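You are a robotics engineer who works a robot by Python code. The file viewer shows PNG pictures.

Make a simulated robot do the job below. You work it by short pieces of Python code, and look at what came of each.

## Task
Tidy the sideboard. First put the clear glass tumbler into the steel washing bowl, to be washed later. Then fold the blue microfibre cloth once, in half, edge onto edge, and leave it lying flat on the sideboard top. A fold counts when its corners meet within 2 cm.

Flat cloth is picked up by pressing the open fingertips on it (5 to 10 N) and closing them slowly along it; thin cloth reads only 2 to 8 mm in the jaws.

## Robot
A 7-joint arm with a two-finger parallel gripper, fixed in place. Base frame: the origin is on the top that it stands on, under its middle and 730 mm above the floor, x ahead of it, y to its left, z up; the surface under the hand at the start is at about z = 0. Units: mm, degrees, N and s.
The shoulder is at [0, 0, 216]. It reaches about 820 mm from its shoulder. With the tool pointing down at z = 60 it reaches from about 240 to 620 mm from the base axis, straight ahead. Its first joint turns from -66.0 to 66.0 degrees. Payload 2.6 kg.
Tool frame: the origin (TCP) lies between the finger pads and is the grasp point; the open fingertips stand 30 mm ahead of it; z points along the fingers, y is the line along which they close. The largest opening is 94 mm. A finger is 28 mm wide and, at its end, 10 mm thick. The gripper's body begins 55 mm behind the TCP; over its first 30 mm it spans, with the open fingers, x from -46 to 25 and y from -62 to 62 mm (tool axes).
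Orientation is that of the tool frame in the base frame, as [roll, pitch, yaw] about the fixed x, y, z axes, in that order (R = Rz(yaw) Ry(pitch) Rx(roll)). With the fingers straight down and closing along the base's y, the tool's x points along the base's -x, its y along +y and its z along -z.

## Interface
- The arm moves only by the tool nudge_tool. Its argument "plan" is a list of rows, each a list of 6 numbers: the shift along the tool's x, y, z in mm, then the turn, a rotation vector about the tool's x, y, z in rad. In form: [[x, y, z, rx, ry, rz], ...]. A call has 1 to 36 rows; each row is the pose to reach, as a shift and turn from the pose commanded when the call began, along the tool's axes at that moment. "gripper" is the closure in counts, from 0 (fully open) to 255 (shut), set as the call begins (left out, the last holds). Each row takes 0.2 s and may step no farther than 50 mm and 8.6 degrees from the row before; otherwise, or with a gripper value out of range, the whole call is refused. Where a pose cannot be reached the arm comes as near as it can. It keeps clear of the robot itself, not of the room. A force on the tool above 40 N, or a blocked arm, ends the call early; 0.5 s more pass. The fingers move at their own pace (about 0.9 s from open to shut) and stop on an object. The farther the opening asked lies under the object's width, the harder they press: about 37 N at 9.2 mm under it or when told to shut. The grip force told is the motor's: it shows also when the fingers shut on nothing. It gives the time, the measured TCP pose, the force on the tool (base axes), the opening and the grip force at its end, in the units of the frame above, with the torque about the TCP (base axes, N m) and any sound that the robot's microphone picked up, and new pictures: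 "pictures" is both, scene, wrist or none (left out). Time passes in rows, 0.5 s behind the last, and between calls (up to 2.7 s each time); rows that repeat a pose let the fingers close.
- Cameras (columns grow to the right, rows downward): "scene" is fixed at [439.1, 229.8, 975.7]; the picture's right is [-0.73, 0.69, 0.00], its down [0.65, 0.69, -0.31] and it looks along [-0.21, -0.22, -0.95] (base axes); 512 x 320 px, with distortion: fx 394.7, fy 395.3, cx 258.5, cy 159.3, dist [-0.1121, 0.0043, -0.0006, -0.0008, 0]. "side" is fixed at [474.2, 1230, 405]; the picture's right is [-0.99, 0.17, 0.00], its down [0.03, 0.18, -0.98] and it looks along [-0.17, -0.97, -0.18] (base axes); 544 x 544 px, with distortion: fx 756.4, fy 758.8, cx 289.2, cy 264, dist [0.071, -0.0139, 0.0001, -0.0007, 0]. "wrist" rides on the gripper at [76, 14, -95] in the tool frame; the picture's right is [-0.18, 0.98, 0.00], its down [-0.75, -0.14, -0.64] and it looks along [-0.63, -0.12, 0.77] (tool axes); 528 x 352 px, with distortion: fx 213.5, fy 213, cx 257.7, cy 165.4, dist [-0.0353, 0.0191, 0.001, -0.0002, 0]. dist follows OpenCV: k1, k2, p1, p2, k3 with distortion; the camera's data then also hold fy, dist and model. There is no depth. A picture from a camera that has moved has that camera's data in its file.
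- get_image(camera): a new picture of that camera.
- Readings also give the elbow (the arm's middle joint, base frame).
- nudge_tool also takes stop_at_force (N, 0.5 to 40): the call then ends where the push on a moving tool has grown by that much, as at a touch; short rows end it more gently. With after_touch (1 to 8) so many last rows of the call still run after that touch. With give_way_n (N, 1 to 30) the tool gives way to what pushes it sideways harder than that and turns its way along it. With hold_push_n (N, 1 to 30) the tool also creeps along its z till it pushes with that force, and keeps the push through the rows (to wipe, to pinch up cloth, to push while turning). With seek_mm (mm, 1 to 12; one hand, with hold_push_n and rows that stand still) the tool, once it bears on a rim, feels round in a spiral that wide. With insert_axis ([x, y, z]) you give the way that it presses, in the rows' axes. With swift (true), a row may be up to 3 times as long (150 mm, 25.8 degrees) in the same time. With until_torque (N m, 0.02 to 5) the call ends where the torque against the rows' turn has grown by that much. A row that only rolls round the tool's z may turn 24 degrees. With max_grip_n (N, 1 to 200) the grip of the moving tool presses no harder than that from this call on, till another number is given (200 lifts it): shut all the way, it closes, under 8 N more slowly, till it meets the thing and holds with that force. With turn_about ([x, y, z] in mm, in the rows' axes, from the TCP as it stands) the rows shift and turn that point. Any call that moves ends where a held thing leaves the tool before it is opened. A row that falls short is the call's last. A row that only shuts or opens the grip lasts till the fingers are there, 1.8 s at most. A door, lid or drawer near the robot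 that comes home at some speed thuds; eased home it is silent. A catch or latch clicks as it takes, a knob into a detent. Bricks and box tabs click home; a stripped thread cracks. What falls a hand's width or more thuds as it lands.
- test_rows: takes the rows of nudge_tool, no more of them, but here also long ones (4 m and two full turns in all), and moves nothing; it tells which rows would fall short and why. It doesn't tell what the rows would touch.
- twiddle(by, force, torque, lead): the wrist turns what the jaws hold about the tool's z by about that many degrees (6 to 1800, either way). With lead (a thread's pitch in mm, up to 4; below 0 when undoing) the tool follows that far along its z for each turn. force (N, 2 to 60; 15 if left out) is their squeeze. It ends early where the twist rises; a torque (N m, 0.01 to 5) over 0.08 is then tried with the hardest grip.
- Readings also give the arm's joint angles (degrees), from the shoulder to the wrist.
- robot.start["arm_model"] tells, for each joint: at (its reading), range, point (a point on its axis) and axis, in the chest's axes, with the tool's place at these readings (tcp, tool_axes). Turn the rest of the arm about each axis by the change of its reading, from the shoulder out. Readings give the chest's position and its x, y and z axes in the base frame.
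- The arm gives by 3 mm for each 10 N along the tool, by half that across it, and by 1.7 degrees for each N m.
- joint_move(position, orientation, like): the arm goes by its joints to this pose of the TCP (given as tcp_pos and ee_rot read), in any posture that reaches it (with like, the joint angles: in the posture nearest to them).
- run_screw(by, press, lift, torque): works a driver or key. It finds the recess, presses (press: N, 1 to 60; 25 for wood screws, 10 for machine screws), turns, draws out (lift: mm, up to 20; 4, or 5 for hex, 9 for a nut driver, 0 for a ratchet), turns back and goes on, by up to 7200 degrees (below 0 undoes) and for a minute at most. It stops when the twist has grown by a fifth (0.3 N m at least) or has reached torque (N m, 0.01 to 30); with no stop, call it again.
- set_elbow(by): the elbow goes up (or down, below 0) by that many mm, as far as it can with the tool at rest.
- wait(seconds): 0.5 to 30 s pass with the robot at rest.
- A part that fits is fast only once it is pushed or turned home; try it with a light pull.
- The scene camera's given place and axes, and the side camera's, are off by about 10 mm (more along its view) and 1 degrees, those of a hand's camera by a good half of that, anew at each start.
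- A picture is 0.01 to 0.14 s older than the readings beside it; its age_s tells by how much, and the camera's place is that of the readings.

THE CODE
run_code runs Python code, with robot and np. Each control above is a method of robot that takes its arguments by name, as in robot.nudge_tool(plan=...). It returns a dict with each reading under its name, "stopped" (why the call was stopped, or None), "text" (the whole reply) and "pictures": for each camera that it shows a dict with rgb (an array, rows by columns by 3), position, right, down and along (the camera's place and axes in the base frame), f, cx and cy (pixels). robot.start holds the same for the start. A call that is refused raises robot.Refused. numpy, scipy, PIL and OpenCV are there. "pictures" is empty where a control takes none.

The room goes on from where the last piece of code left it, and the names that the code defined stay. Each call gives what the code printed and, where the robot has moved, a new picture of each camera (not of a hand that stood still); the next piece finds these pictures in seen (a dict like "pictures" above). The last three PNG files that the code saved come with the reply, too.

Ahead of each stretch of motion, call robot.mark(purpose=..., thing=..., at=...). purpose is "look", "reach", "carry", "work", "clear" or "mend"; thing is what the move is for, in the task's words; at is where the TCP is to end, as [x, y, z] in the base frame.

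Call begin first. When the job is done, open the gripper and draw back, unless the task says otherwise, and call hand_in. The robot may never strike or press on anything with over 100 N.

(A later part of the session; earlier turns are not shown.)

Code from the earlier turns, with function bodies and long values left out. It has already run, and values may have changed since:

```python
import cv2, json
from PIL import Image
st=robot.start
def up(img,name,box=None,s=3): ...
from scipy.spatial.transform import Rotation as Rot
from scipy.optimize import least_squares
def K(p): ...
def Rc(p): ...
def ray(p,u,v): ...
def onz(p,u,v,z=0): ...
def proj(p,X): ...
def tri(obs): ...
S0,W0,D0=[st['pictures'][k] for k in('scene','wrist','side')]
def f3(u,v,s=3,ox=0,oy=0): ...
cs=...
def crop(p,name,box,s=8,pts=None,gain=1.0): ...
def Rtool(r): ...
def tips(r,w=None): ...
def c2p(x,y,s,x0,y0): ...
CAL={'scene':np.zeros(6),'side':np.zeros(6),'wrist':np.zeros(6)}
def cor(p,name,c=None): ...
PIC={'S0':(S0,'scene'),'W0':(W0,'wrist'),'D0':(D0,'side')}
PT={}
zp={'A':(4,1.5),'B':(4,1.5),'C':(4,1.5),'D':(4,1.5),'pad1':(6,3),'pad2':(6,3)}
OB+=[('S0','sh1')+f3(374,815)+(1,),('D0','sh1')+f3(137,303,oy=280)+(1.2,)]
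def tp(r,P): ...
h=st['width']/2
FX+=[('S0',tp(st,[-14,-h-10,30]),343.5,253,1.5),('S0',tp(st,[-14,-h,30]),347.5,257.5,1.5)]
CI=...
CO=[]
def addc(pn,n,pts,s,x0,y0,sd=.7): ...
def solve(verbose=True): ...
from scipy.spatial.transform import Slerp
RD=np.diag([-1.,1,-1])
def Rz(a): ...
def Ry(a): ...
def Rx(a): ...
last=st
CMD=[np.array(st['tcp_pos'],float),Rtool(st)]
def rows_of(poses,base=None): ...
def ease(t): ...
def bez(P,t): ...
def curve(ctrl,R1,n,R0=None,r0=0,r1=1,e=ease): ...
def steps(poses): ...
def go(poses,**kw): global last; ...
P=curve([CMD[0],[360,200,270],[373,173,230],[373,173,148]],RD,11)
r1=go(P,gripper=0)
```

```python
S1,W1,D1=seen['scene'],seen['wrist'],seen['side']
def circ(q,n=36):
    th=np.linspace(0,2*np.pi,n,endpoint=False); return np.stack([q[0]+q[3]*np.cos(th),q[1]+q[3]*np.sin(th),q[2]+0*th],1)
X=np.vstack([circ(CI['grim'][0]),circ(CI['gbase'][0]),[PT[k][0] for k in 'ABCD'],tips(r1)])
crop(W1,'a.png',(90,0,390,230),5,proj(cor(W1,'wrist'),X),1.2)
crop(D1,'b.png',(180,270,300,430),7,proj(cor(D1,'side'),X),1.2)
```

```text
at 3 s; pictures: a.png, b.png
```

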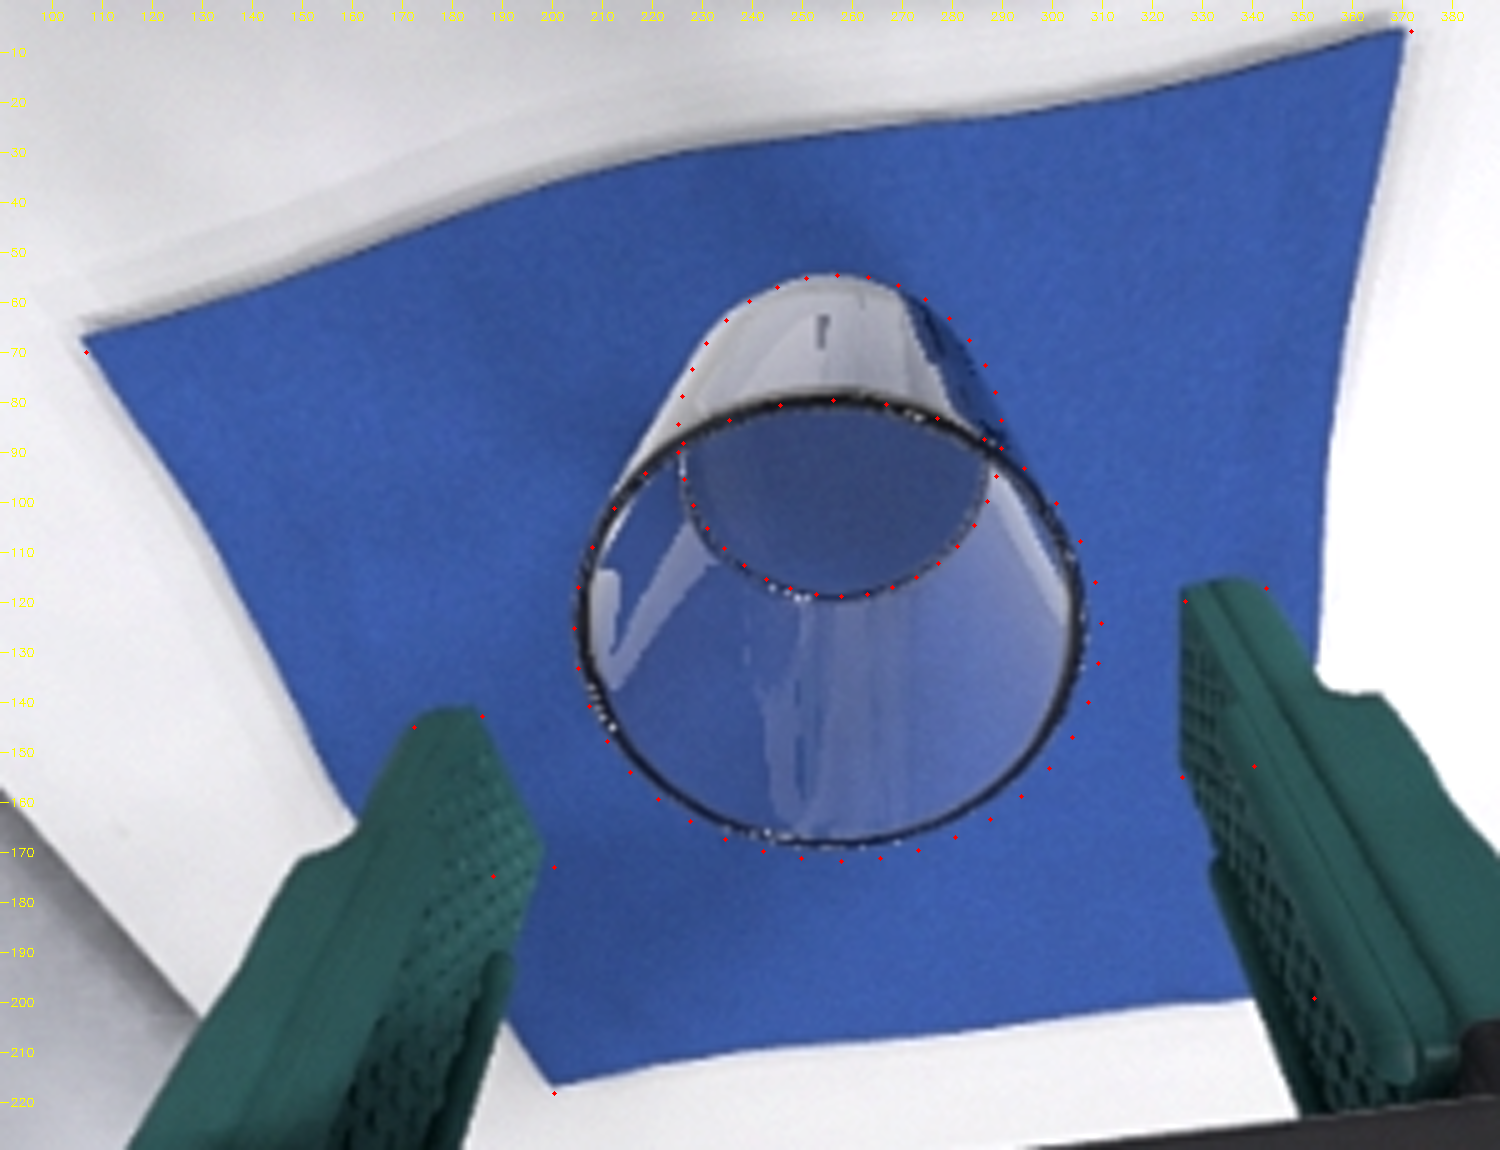

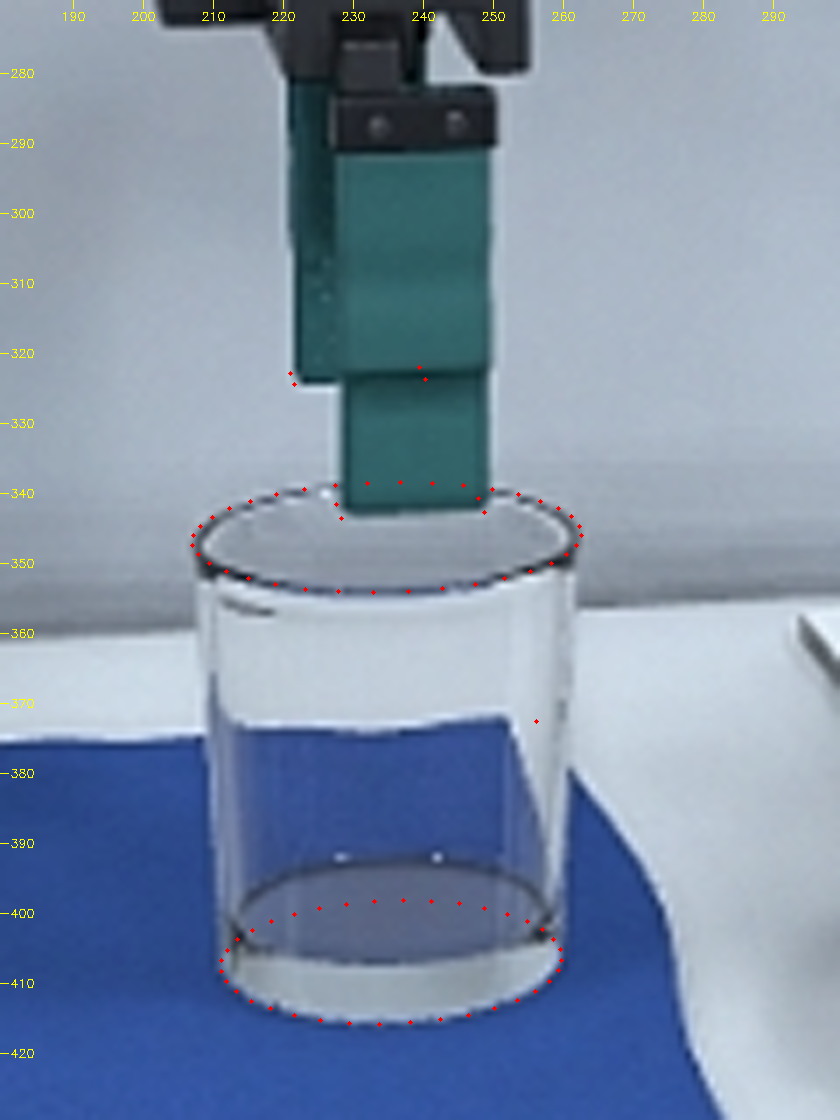

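```python
P=curve([CMD[0],[372,172.7,78]],RD,6)
r=go(P)
r2=go([P[-1]],gripper=255,max_grip_n=18)
```

```text
clock: 4.2
tcp_pos: [371.2, 173.5, 77.0]
ee_rot: [-180.0, 0.1, -180.0]
contact_force: [-0.4, 0.7, 0.1]
moment: [-0.01, 0.01, -0.03]
width: 93.7
grasp_force: 0.1
joint angles: [-28.5, 28.2, -4.3, 106.8, -11.0, 52.6, 8.7]
elbow: [150.8, 79.6, 476.6]
joints allow a turn about the tool's z of: [190.0, -210.0]
chest position: [0.5, -0.3, 215.8]
chest axes: [[1.0, 0.0, 0.0], [0.0, 1.0, 0.0], [0.0, 0.0, 1.0]]
clock: 5.6
tcp_pos: [371.1, 173.7, 76.9]
ee_rot: [-180.0, 0.1, -180.0]
contact_force: [-0.4, -0.4, 0.4]
mean force: [0.12, 0.08, 0.08]
moment: [0.01, 0.01, 0.0]
width: 80.7
grasp_force: 18.1
joint angles: [-28.5, 28.2, -4.3, 106.8, -10.9, 52.5, 8.7]
elbow: [150.8, 79.6, 476.6]
joints allow a turn about the tool's z of: [190.0, -210.0]
chest position: [0.5, -0.3, 215.8]
chest axes: [[1.0, 0.0, 0.0], [0.0, 1.0, 0.0], [0.0, 0.0, 1.0]]
at 6 s; pictures: scene, wrist, side
```

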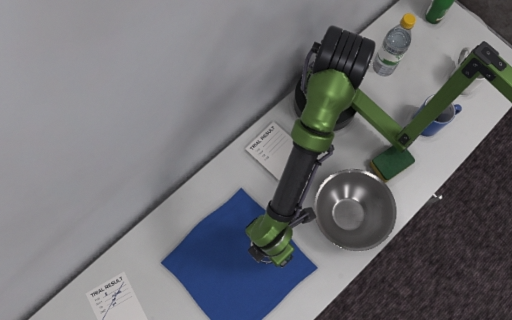

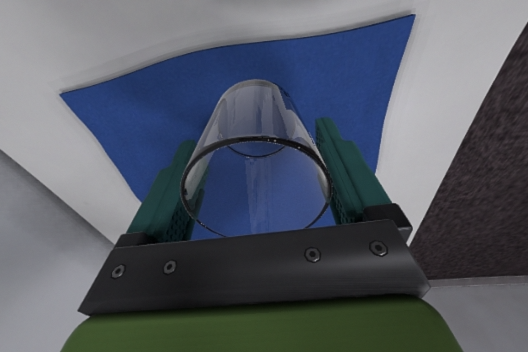

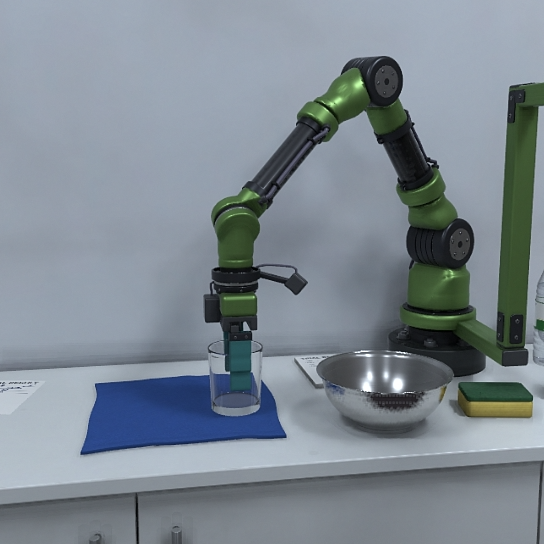

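```python
Sc,Dc=cor(S1,'scene'),cor(D1,'side')
print('post foot',tri([(Sc,403,141),(Dc,514,349)]),'post top',tri([(Sc,483,50),(Dc,517,88)]))
def path(ctrls,R1,n,**kw):
    # chain of bezier pieces, eased as one
    ts=np.linspace(0,1,200); pts=np.vstack([[bez(c,t) for t in ts] for c in ctrls]); s=np.r_[0,np.cumsum(np.linalg.norm(np.diff(pts,axis=0),axis=1))]
    R0=kw.get('R0',CMD[1]); r0=kw.get('r0',0); r1=kw.get('r1',1); e=kw.get('e',ease)
    sl=Slerp([0,1],Rot.from_matrix([R0,R1])); out=[]
    for i in range(1,n+1):
        f=e(i/n); p=np.array([np.interp(f*s[-1],s,pts[:,k]) for k in range(3)])
        g=np.clip((i/n-r0)/(r1-r0),0,1); g=.5*g+.5*ease(g)
        out.append((p,sl(g).as_matrix()))
    return out
B=np.array([173,249.])
P=path([[CMD[0],[372,172.7,160],[350,181,190],[290,204,190]],[[290,204,190],[200,239,190],[173,249,200],[173,249,130]],[[173,249,130],[173,249,88]]],RD,20)
for p,_ in P: print(p,'bottom z %.0f'%(p[2]-73.5),'dist to bowl axis %.0f'%np.linalg.norm(p[:2]-B))
print(steps(P)); print(robot.test_rows(plan=rows_of(P))['text'])
```

```text
post foot (array([-30.8, 219.3,  83.7]), [array([ 1.4, -0.8]), array([-2.4,  1. ])]) post top (array([-25.3, 209.8, 461. ]), [array([-2.6,  1.3]), array([ 2.5, -2. ])])
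[372.  172.7  80.7] bottom z 7 dist to bowl axis 213
[371.9 172.7  88.5] bottom z 15 dist to bowl axis 213
[371.3 172.9 100.7] bottom z 27 dist to bowl axis 212
[369.8 173.5 116.8] bottom z 43 dist to bowl axis 211
[366.3 174.9 136. ] bottom z 62 dist to bowl axis 207
[358.5 177.8 156.7] bottom z 83 dist to bowl axis 199
[343.6 183.5 175.2] bottom z 102 dist to bowl axis 183
[321.5 192.  186.3] bottom z 113 dist to bowl axis 159
[296.1 201.7 189.9] bottom z 116 dist to bowl axis 132
[270.  211.8 190.1] bottom z 117 dist to bowl axis 104
[243.9 221.9 190.5] bottom z 117 dist to bowl axis 76
[218.4 231.7 189.9] bottom z 116 dist to bowl axis 49
[194.4 240.9 184.9] bottom z 111 dist to bowl axis 23
[178.3 247.  168.2] bottom z 95 dist to bowl axis 6
[173.6 248.8 146.5] bottom z 73 dist to bowl axis 1
[173.  249.  126.9] bottom z 53 dist to bowl axis 0
[173.  249.  110.7] bottom z 37 dist to bowl axis 0
[173.  249.   98.5] bottom z 25 dist to bowl axis 0
[173.  249.   90.7] bottom z 17 dist to bowl axis 0
[173. 249.  88.] bottom z 14 dist to bowl axis 0
(np.float64(27.982038246232992), np.float64(0.0))
every row is in reach
at 6 s; pictures: scene, wrist, side
```

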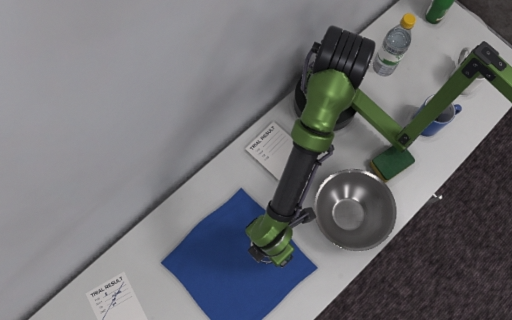

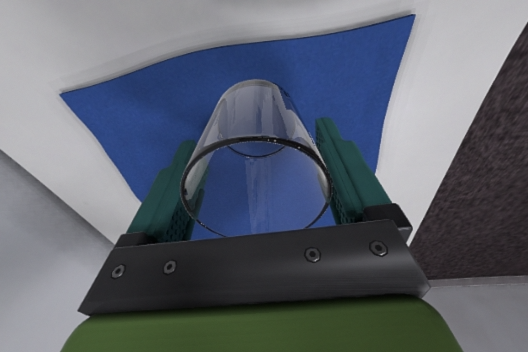

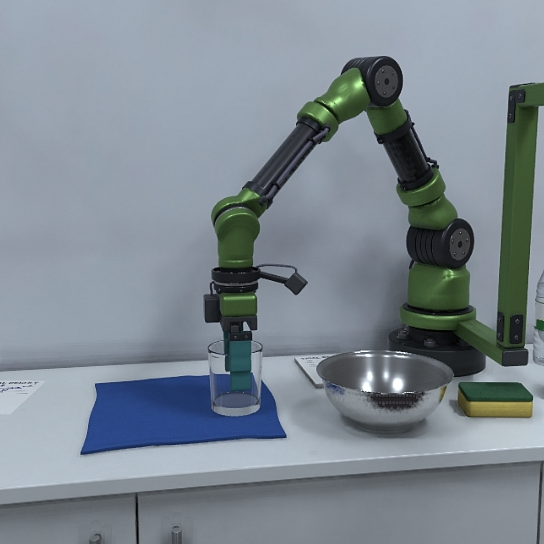

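```python
P=path([[CMD[0],[372,172.7,160],[350,181,185],[290,204,185]],[[290,204,185],[200,239,185],[173,249,195],[173,249,130]],[[173,249,130],[173,249,92]]],RD,18)
robot.mark(purpose='carry',thing='clear glass tumbler into the steel washing bowl',at=[173,249,76])
r3=go(P)
```

```text
clock: 9.5
tcp_pos: [170.4, 249.6, 92.6]
ee_rot: [-180.0, 0.0, -180.0]
contact_force: [-0.3, 0.3, -2.9]
moment: [-0.01, 0.01, 0.01]
width: 80.6
grasp_force: 17.7
joint angles: [-47.6, 11.2, 8.5, 129.9, -14.4, 45.5, 46.0]
elbow: [57.7, 66.0, 516.2]
joints allow a turn about the tool's z of: [130.0, -250.0]
chest position: [0.5, -0.3, 215.8]
chest axes: [[1.0, 0.0, 0.0], [0.0, 1.0, 0.0], [0.0, 0.0, 1.0]]
at 10 s; pictures: scene, wrist, side
```

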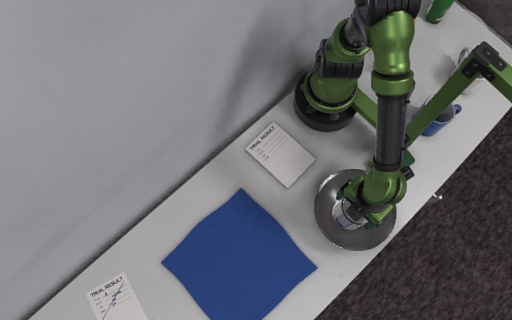

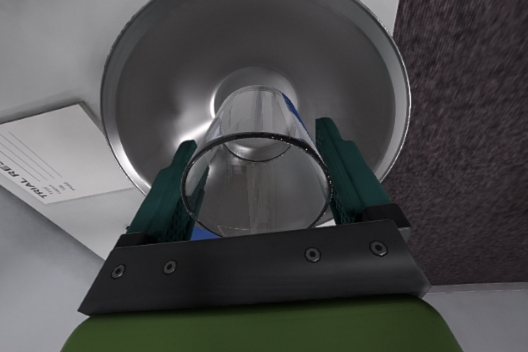

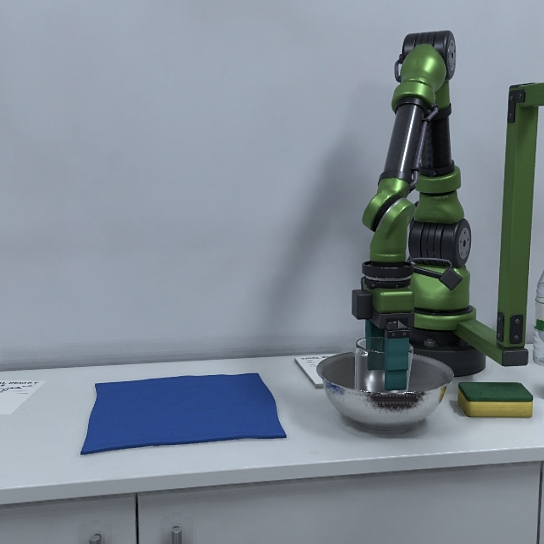

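```python
S3,W3,D3=seen['scene'],seen['wrist'],seen['side']
d=np.array(r3['tcp_pos'])-np.array(r2['tcp_pos'])
g=np.array([372,172.7,4.7,35.3])+np.r_[d,0]; gr=np.array([372,172.7,96,39.5])+np.r_[d,0]
print(g)
X=np.vstack([circ(CI['brim'][0],72),circ(CI['bflat'][0]),circ(g),circ(gr),PT['pad1'][0]])
crop(W3,'a.png',(0,0,430,250),4,proj(cor(W3,'wrist'),X),1.3)
crop(W3,'b.png',(190,50,330,180),9,proj(cor(W3,'wrist'),X),1.5)
```

```text
[171.3 248.6  20.4  35.3]
at 10 s; pictures: a.png, b.png
```

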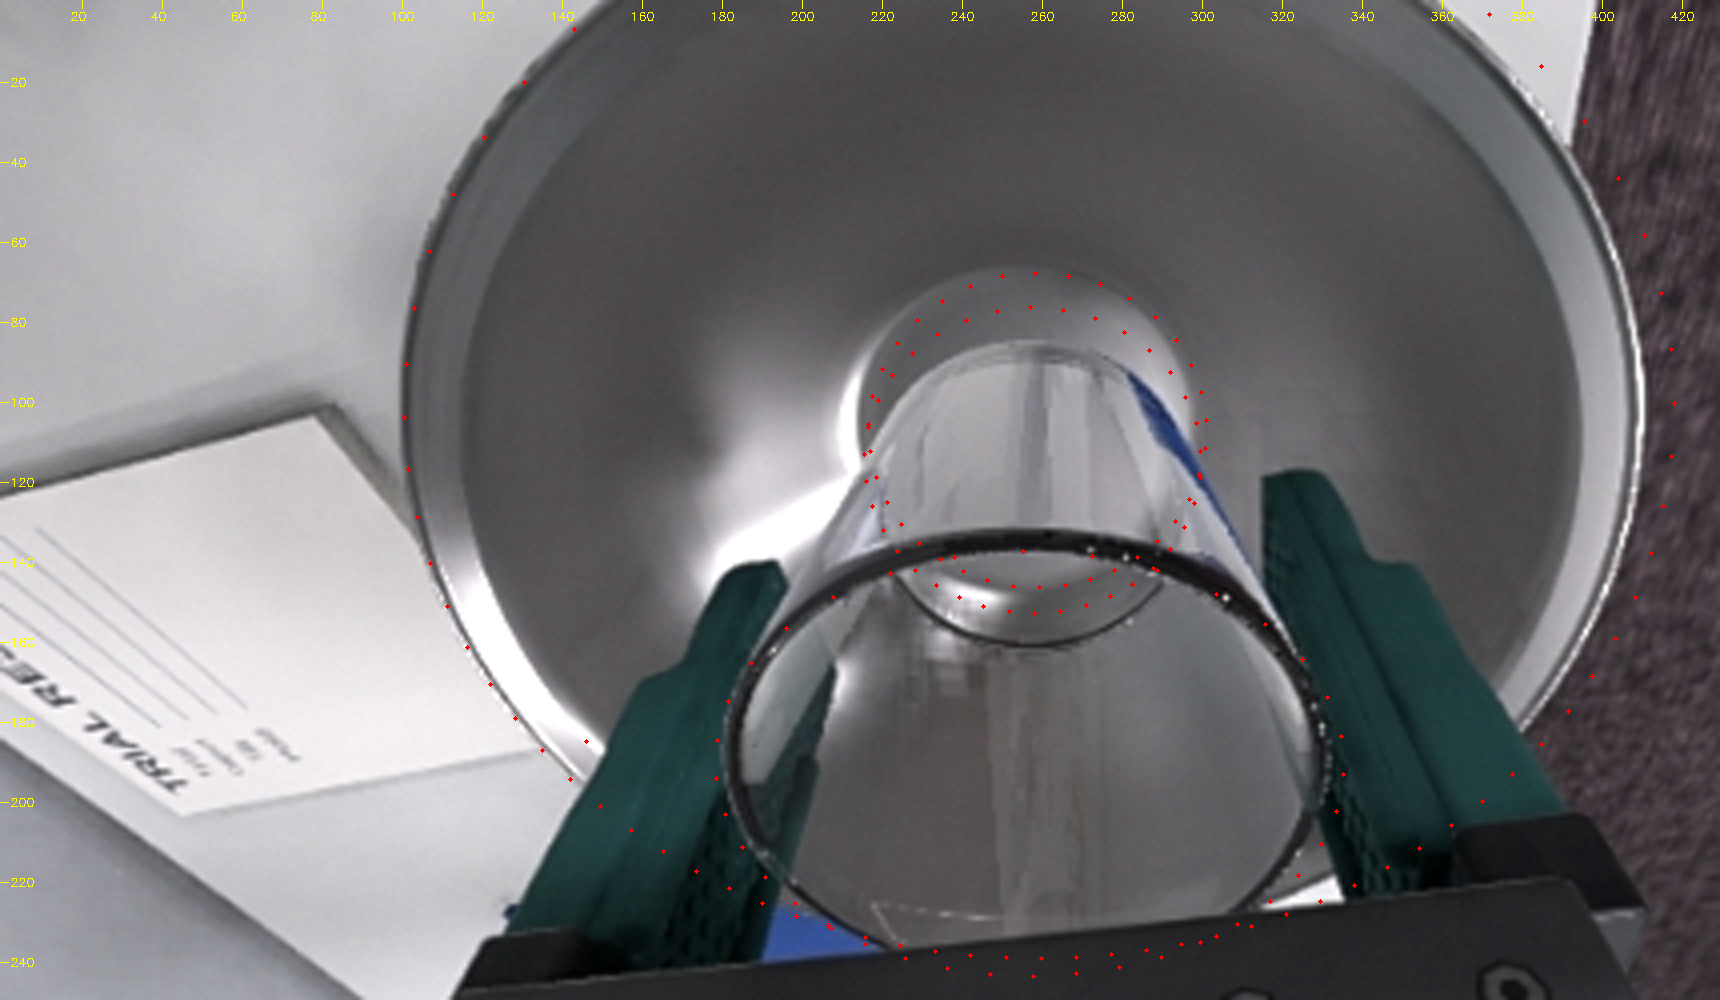

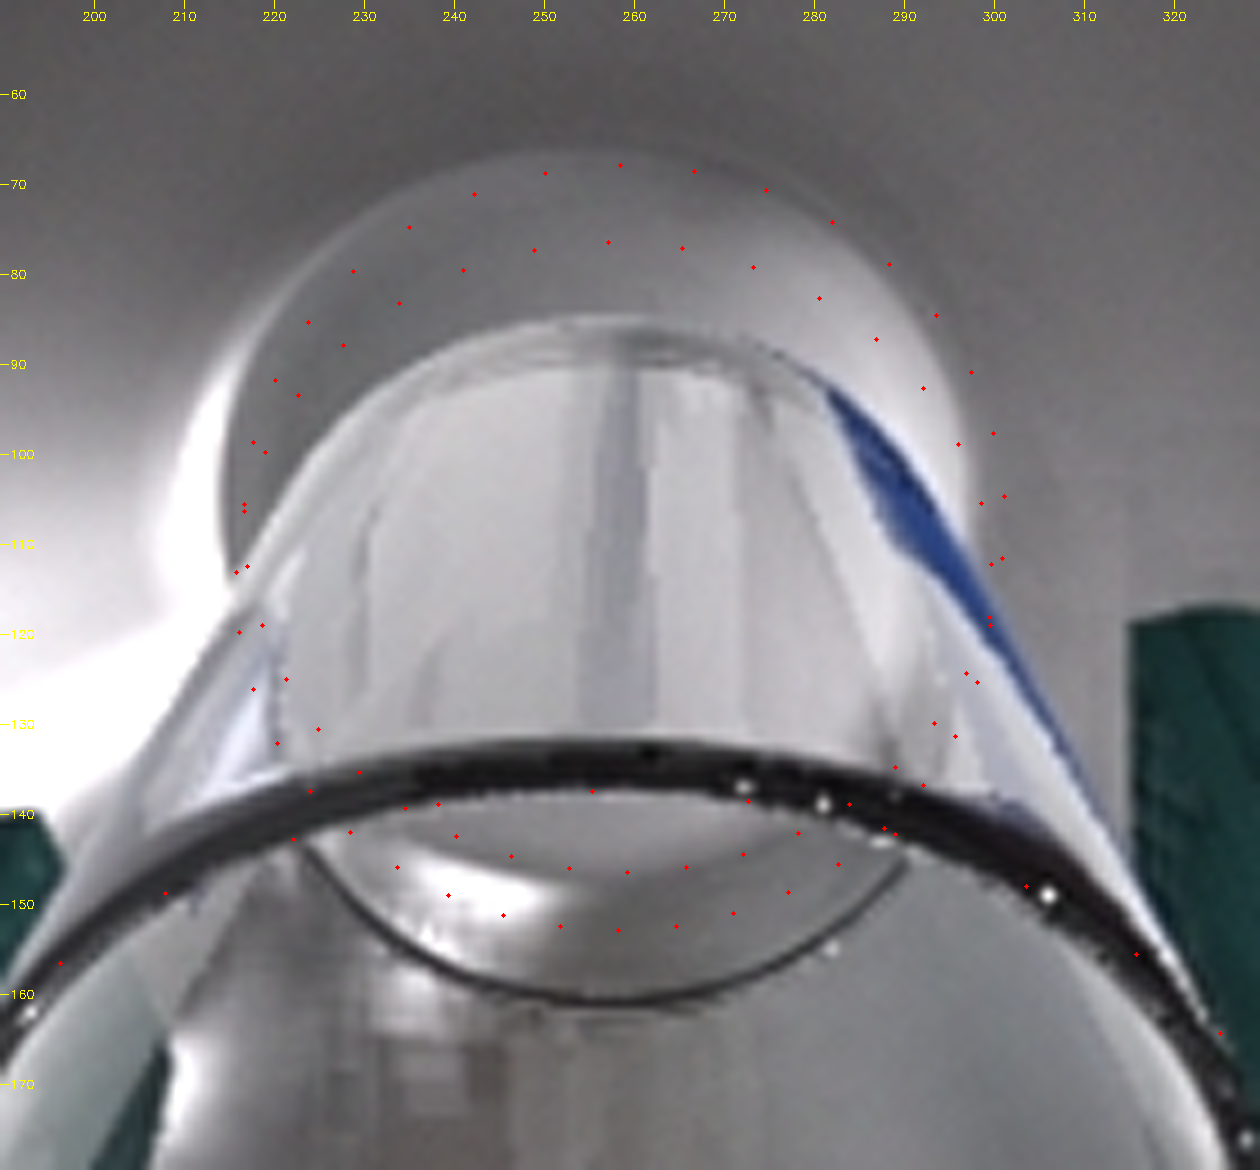

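```python
PIC['W1']=(W1,'wrist'); PIC['W3']=(W3,'wrist'); PIC['D1']=(D1,'side'); PIC['D3']=(D3,'side')
for n,xy in (('A',(81,340)),('B',(1405,27)),('D',(554,1087))): OB.append(('W1',n)+c2p(*xy,5,90,0)+(.7,))
OB.append(('W3','pad1')+c2p(183,815,4,0,0)+(50,)); OB.pop()
OB.append(('W3','pad2')+c2p(183,815,4,0,0)+(1,))
addc('W1','grim',[(575,625),(835,392),(1089,625),(835,850),(650,455),(1020,455),(650,790),(1015,790)],5,90,0)
addc('W1','gbase',[(830,272),(760,290),(900,287),(720,322),(950,325)],5,90,0)
addc('W3','brim',[(401,400),(1646,400),(600,0),(1450,10),(470,150),(1570,145),(450,615),(570,772),(1530,722),(1600,610)],4,0,0,1)
addc('W3','bflat',[(220,490),(595,146),(972,490),(320,255),(865,250),(600,880)],9,190,50,1)
FX+=[('D1',tp(r1,[-14,h+10,30]),229,343.1,1),('D1',tp(r1,[14,h+10,30]),249.2,342.3,1)]
solve()
Wc=cor(W3,'wrist')
rim=[c2p(x,y,4,0,0) for x,y in [(724,745),(1040,527),(1332,745),(800,600),(1260,600),(790,885),(1290,878)]]
base=[c2p(x,y,9,190,50) for x,y in [(600,312),(450,347),(760,345),(350,415),(860,425)]]
gq,bq=CI['grim'][0],CI['gbase'][0]; Hh=gq[2]-bq[2]
def sd_poly(uv,pt):
    a=uv[:-1];d=uv[1:]-a; w=np.array(pt)-a
    t=np.clip((w*d).sum(1)/(d*d).sum(1),0,1); i=np.argmin(((w-t[:,None]*d)**2).sum(1))
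    return (d[i,0]*w[i,1]-d[i,1]*w[i,0])/np.linalg.norm(d[i])
def gres(x):
    R=Rx(x[3])@Ry(x[4]); th=np.linspace(0,2*np.pi,181); c=np.stack([np.cos(th),np.sin(th),0*th],1)
    a=proj(Wc,x[:3]+(c*bq[3])@R.T); b=proj(Wc,x[:3]+(c*gq[3]+[0,0,Hh])@R.T)
    return [sd_poly(b,p) for p in rim]+[sd_poly(a,p) for p in base]+[x[3]/1,(x[2]-20)/2]
s=least_squares(gres,[175,249,20,0,-3.]); print(s.x,s.fun)
crop(D3,'a.png',(330,280,440,410),8,None,1.3)
```

```text
scene [-3.89, 4.63, 23.38, -0.11, -0.56, -0.36] [4.2 4.1 2.8 0.3 0.3 0.2]
side [-6.74, 0.85, 4.33, 0.22, 0.17, -0.06] [2.5 2.4 2.7 0.1 0.1 0.1]
wrist [1.16, -6.39, -5.22, 0.44, -0.27, 0.05] [0.7 0.6 0.8 0.1 0.1 0.1]
A [319.8  21.1   4.2] [0.9 1.4 1.4]
B [316.9 286.5   3.7] [0.8 0.9 0.8]
C [579.4 293.    3.7] [1.3 2.1 1.1]
D [581.7  28.2   3.6] [1.4 1.6 1.1]
pad1 [237.7  99.5   5. ] [1.  1.7 1.4]
pad2 [245.5 -48.3   5.9] [1.  1.7 1.3]
spot [291.2 336.2  -0. ] [1.2 1.5 0.5]
sh1 [661.8 -15.    0.2] [2.  3.  0.5]
grim [372.4 172.5  95.7  39.9] [0.6 0.7 0.6 0.3]
gbase [372.4 172.3   4.3  35.5] [0.7 0.8 0.8 0.5]
brim [172.4 247.4  73.3  94.8] [0.6 0.7 0.6 0.3]
flange [-0.  -0.   0.  83.9] [0.3 0.3 0.3 0.9]
ftop [ 0.  -0.  44.  83.7] [0.3 0.3 1.4 1. ]
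bflat [172.4 247.2   2.8  39.1] [0.7 0.8 1.7 0.4]
rms 0.5229829809022819 [('W0brim', array([1.9]))]
[179.1 247.1  18.6  -1.   -4. ] [ 0.  -0.4 -0.8  0.3  0.6 -1.1  1.2  0.5  0.4  0.1  0.2 -1.5 -1.  -0.7]
at 10 s; pictures: a.png
```

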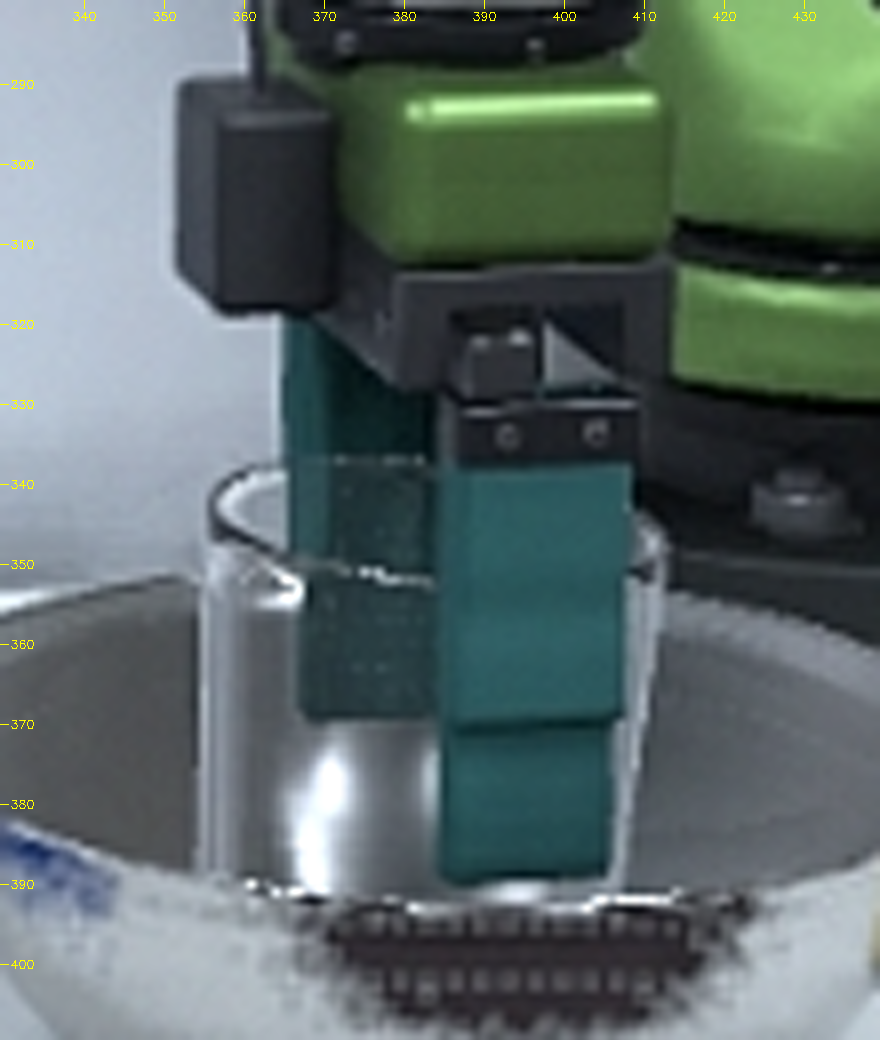

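```python
piv=np.array([172.7,248.6,110.]); off=CMD[0]-np.array(r3['tcp_pos'])
p0=np.array(r3['tcp_pos']); P=[]
for f,dz in [(.3,-2.5),(.7,-6),(1,-9),(1,-11.5),(1,-13.5),(1,-15),(1,-16.5),(1,-18),(1,-19.5),(1,-21)]:
    R=Ry(4*f); P.append((piv+R@(p0-piv)+off+np.array([-1*f,-.8*f,dz]),R@RD))
r4=go(P,stop_at_force=4)
```

```text
clock: 11.6
tcp_pos: [170.1, 247.7, 78.4]
ee_rot: [-179.9, -4.0, -179.9]
contact_force: [0.3, 0.1, -2.4]
moment: [0.04, 0.02, 0.01]
width: 80.5
grasp_force: 17.5
joint angles: [-45.1, 14.4, 9.0, 129.3, -10.3, 45.3, 41.0]
elbow: [68.0, 76.0, 509.6]
joints allow a turn about the tool's z of: [140.0, -250.0]
chest position: [0.5, -0.3, 215.8]
chest axes: [[1.0, 0.0, 0.0], [0.0, 1.0, 0.0], [0.0, 0.0, 1.0]]
stopped in row 8: the force on the tool changed by as much as was asked; the commanded pose now lies on the row's line, as far along as the tool got
at 12 s; pictures: scene, wrist, side
```

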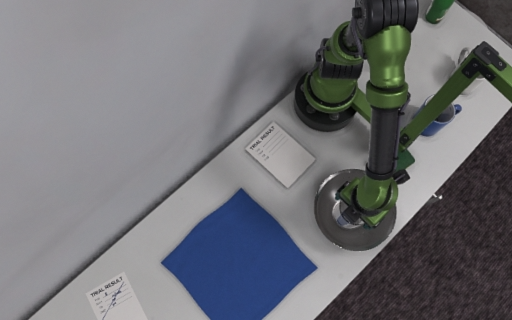

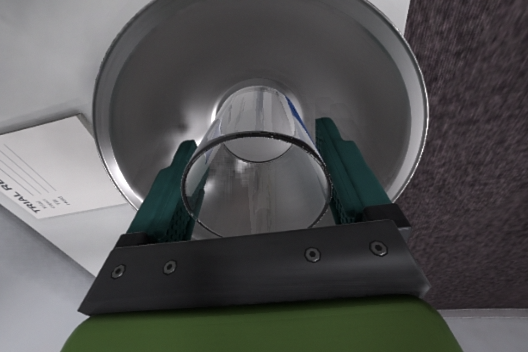

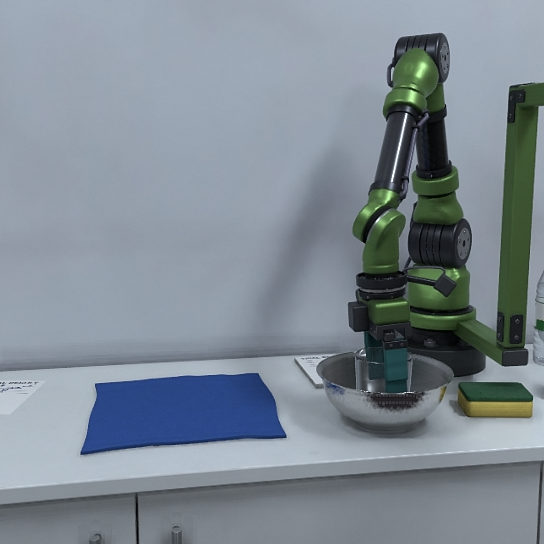

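```python
S4,W4,D4=seen['scene'],seen['wrist'],seen['side']
X=np.vstack([circ(CI['bflat'][0]),circ([172,247,4,35.5]),circ([172,247,95.4,39.9])])
crop(W4,'a.png',(170,60,350,250),6,proj(cor(W4,'wrist'),X),1.5)
crop(D4,'b.png',(330,300,440,440),7,proj(cor(D4,'side'),X),1.3)
```

```text
at 12 s; pictures: a.png, b.png
```

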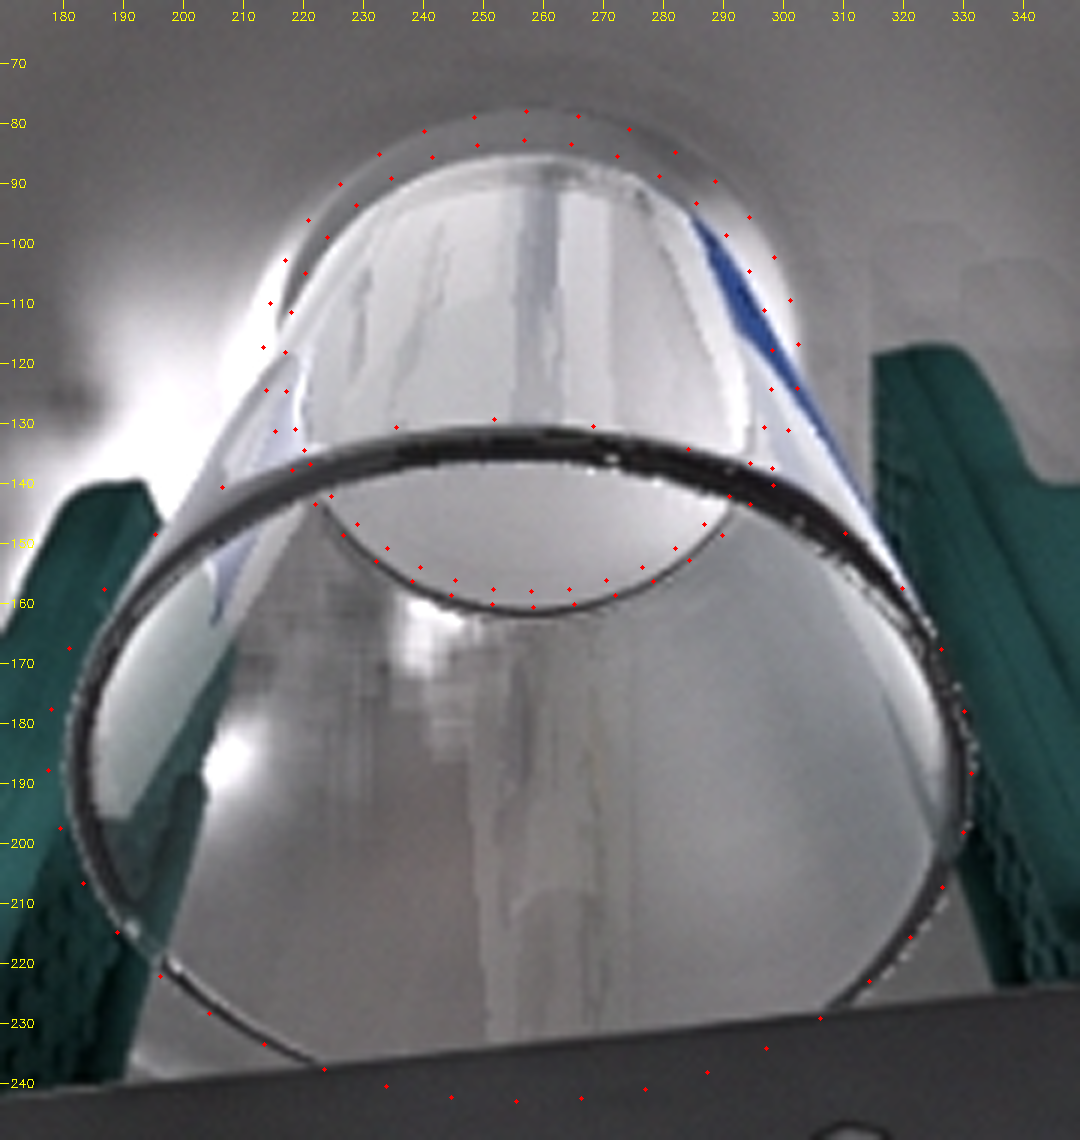

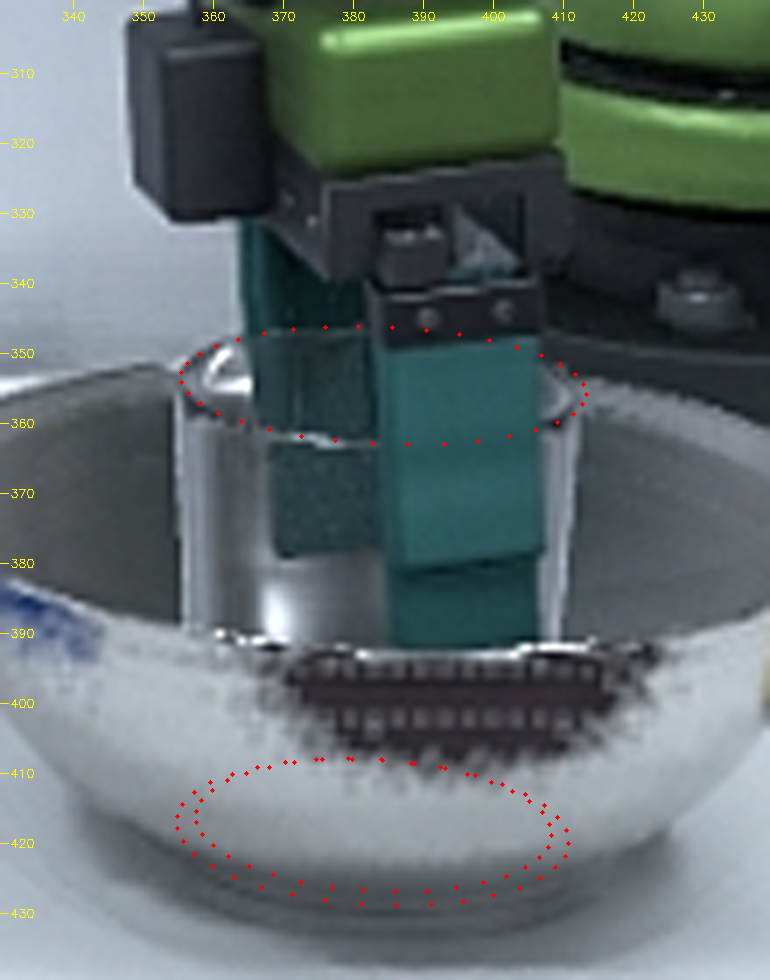

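```python
import time,os
robot.mark(purpose='clear',thing='clear glass tumbler',at=[170,248,77])
r5=go([(CMD[0]+[0,0,-1.0],CMD[1])],gripper=0)
print(os.cpu_count())
def rect(p,name,z,box=(280,620,-20,330),s=3,gain=1.3):
    xs=np.arange(box[0],box[1],1/s); ys=np.arange(box[3],box[2],-1/s)
    Xg,Yg=np.meshgrid(xs,ys); uv=proj(p,np.stack([Xg.ravel(),Yg.ravel(),np.full(Xg.size,z)],1)).reshape(*Xg.shape,2).astype(np.float32)
    im=cv2.remap(np.clip(p['rgb']*gain,0,255).astype(np.uint8),uv[...,0],uv[...,1],cv2.INTER_CUBIC)
    for x in range(int(np.ceil(box[0]/50)*50),box[1],50):
        X=int((x-box[0])*s); im[::6,X]=(255,255,0); cv2.putText(im,str(x),(X+2,14),0,.45,(255,0,0),1)
    for y in range(int(np.ceil(box[2]/50)*50),box[3],50):
        Y=min(int((box[3]-y)*s),im.shape[0]-1); im[Y,::6]=(255,255,0); cv2.putText(im,str(y),(2,Y-2),0,.45,(255,0,0),1)
    if name: Image.fromarray(im).save(name)
    return im
rect(cor(S4,'scene'),'a.png',4); rect(cor(W1,'wrist'),'b.png',4)
crop(D4,'c.png',(70,360,300,465),7,None,1.5)
```

```text
clock: 12.3
tcp_pos: [170.9, 249.0, 76.6]
ee_rot: [180.0, -4.0, -179.9]
contact_force: [0.7, 0.0, 0.3]
moment: [-0.01, 0.01, 0.0]
width: 93.9
grasp_force: 0.0
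joint angles: [-45.1, 14.5, 9.1, 129.3, -10.2, 45.0, 41.1]
elbow: [69.4, 79.2, 505.4]
joints allow a turn about the tool's z of: [140.0, -250.0]
chest position: [0.5, -0.3, 215.8]
chest axes: [[1.0, 0.0, 0.0], [0.0, 1.0, 0.0], [0.0, 0.0, 1.0]]
2
at 12 s; pictures: scene, wrist, side, a.png, b.png, c.png
```

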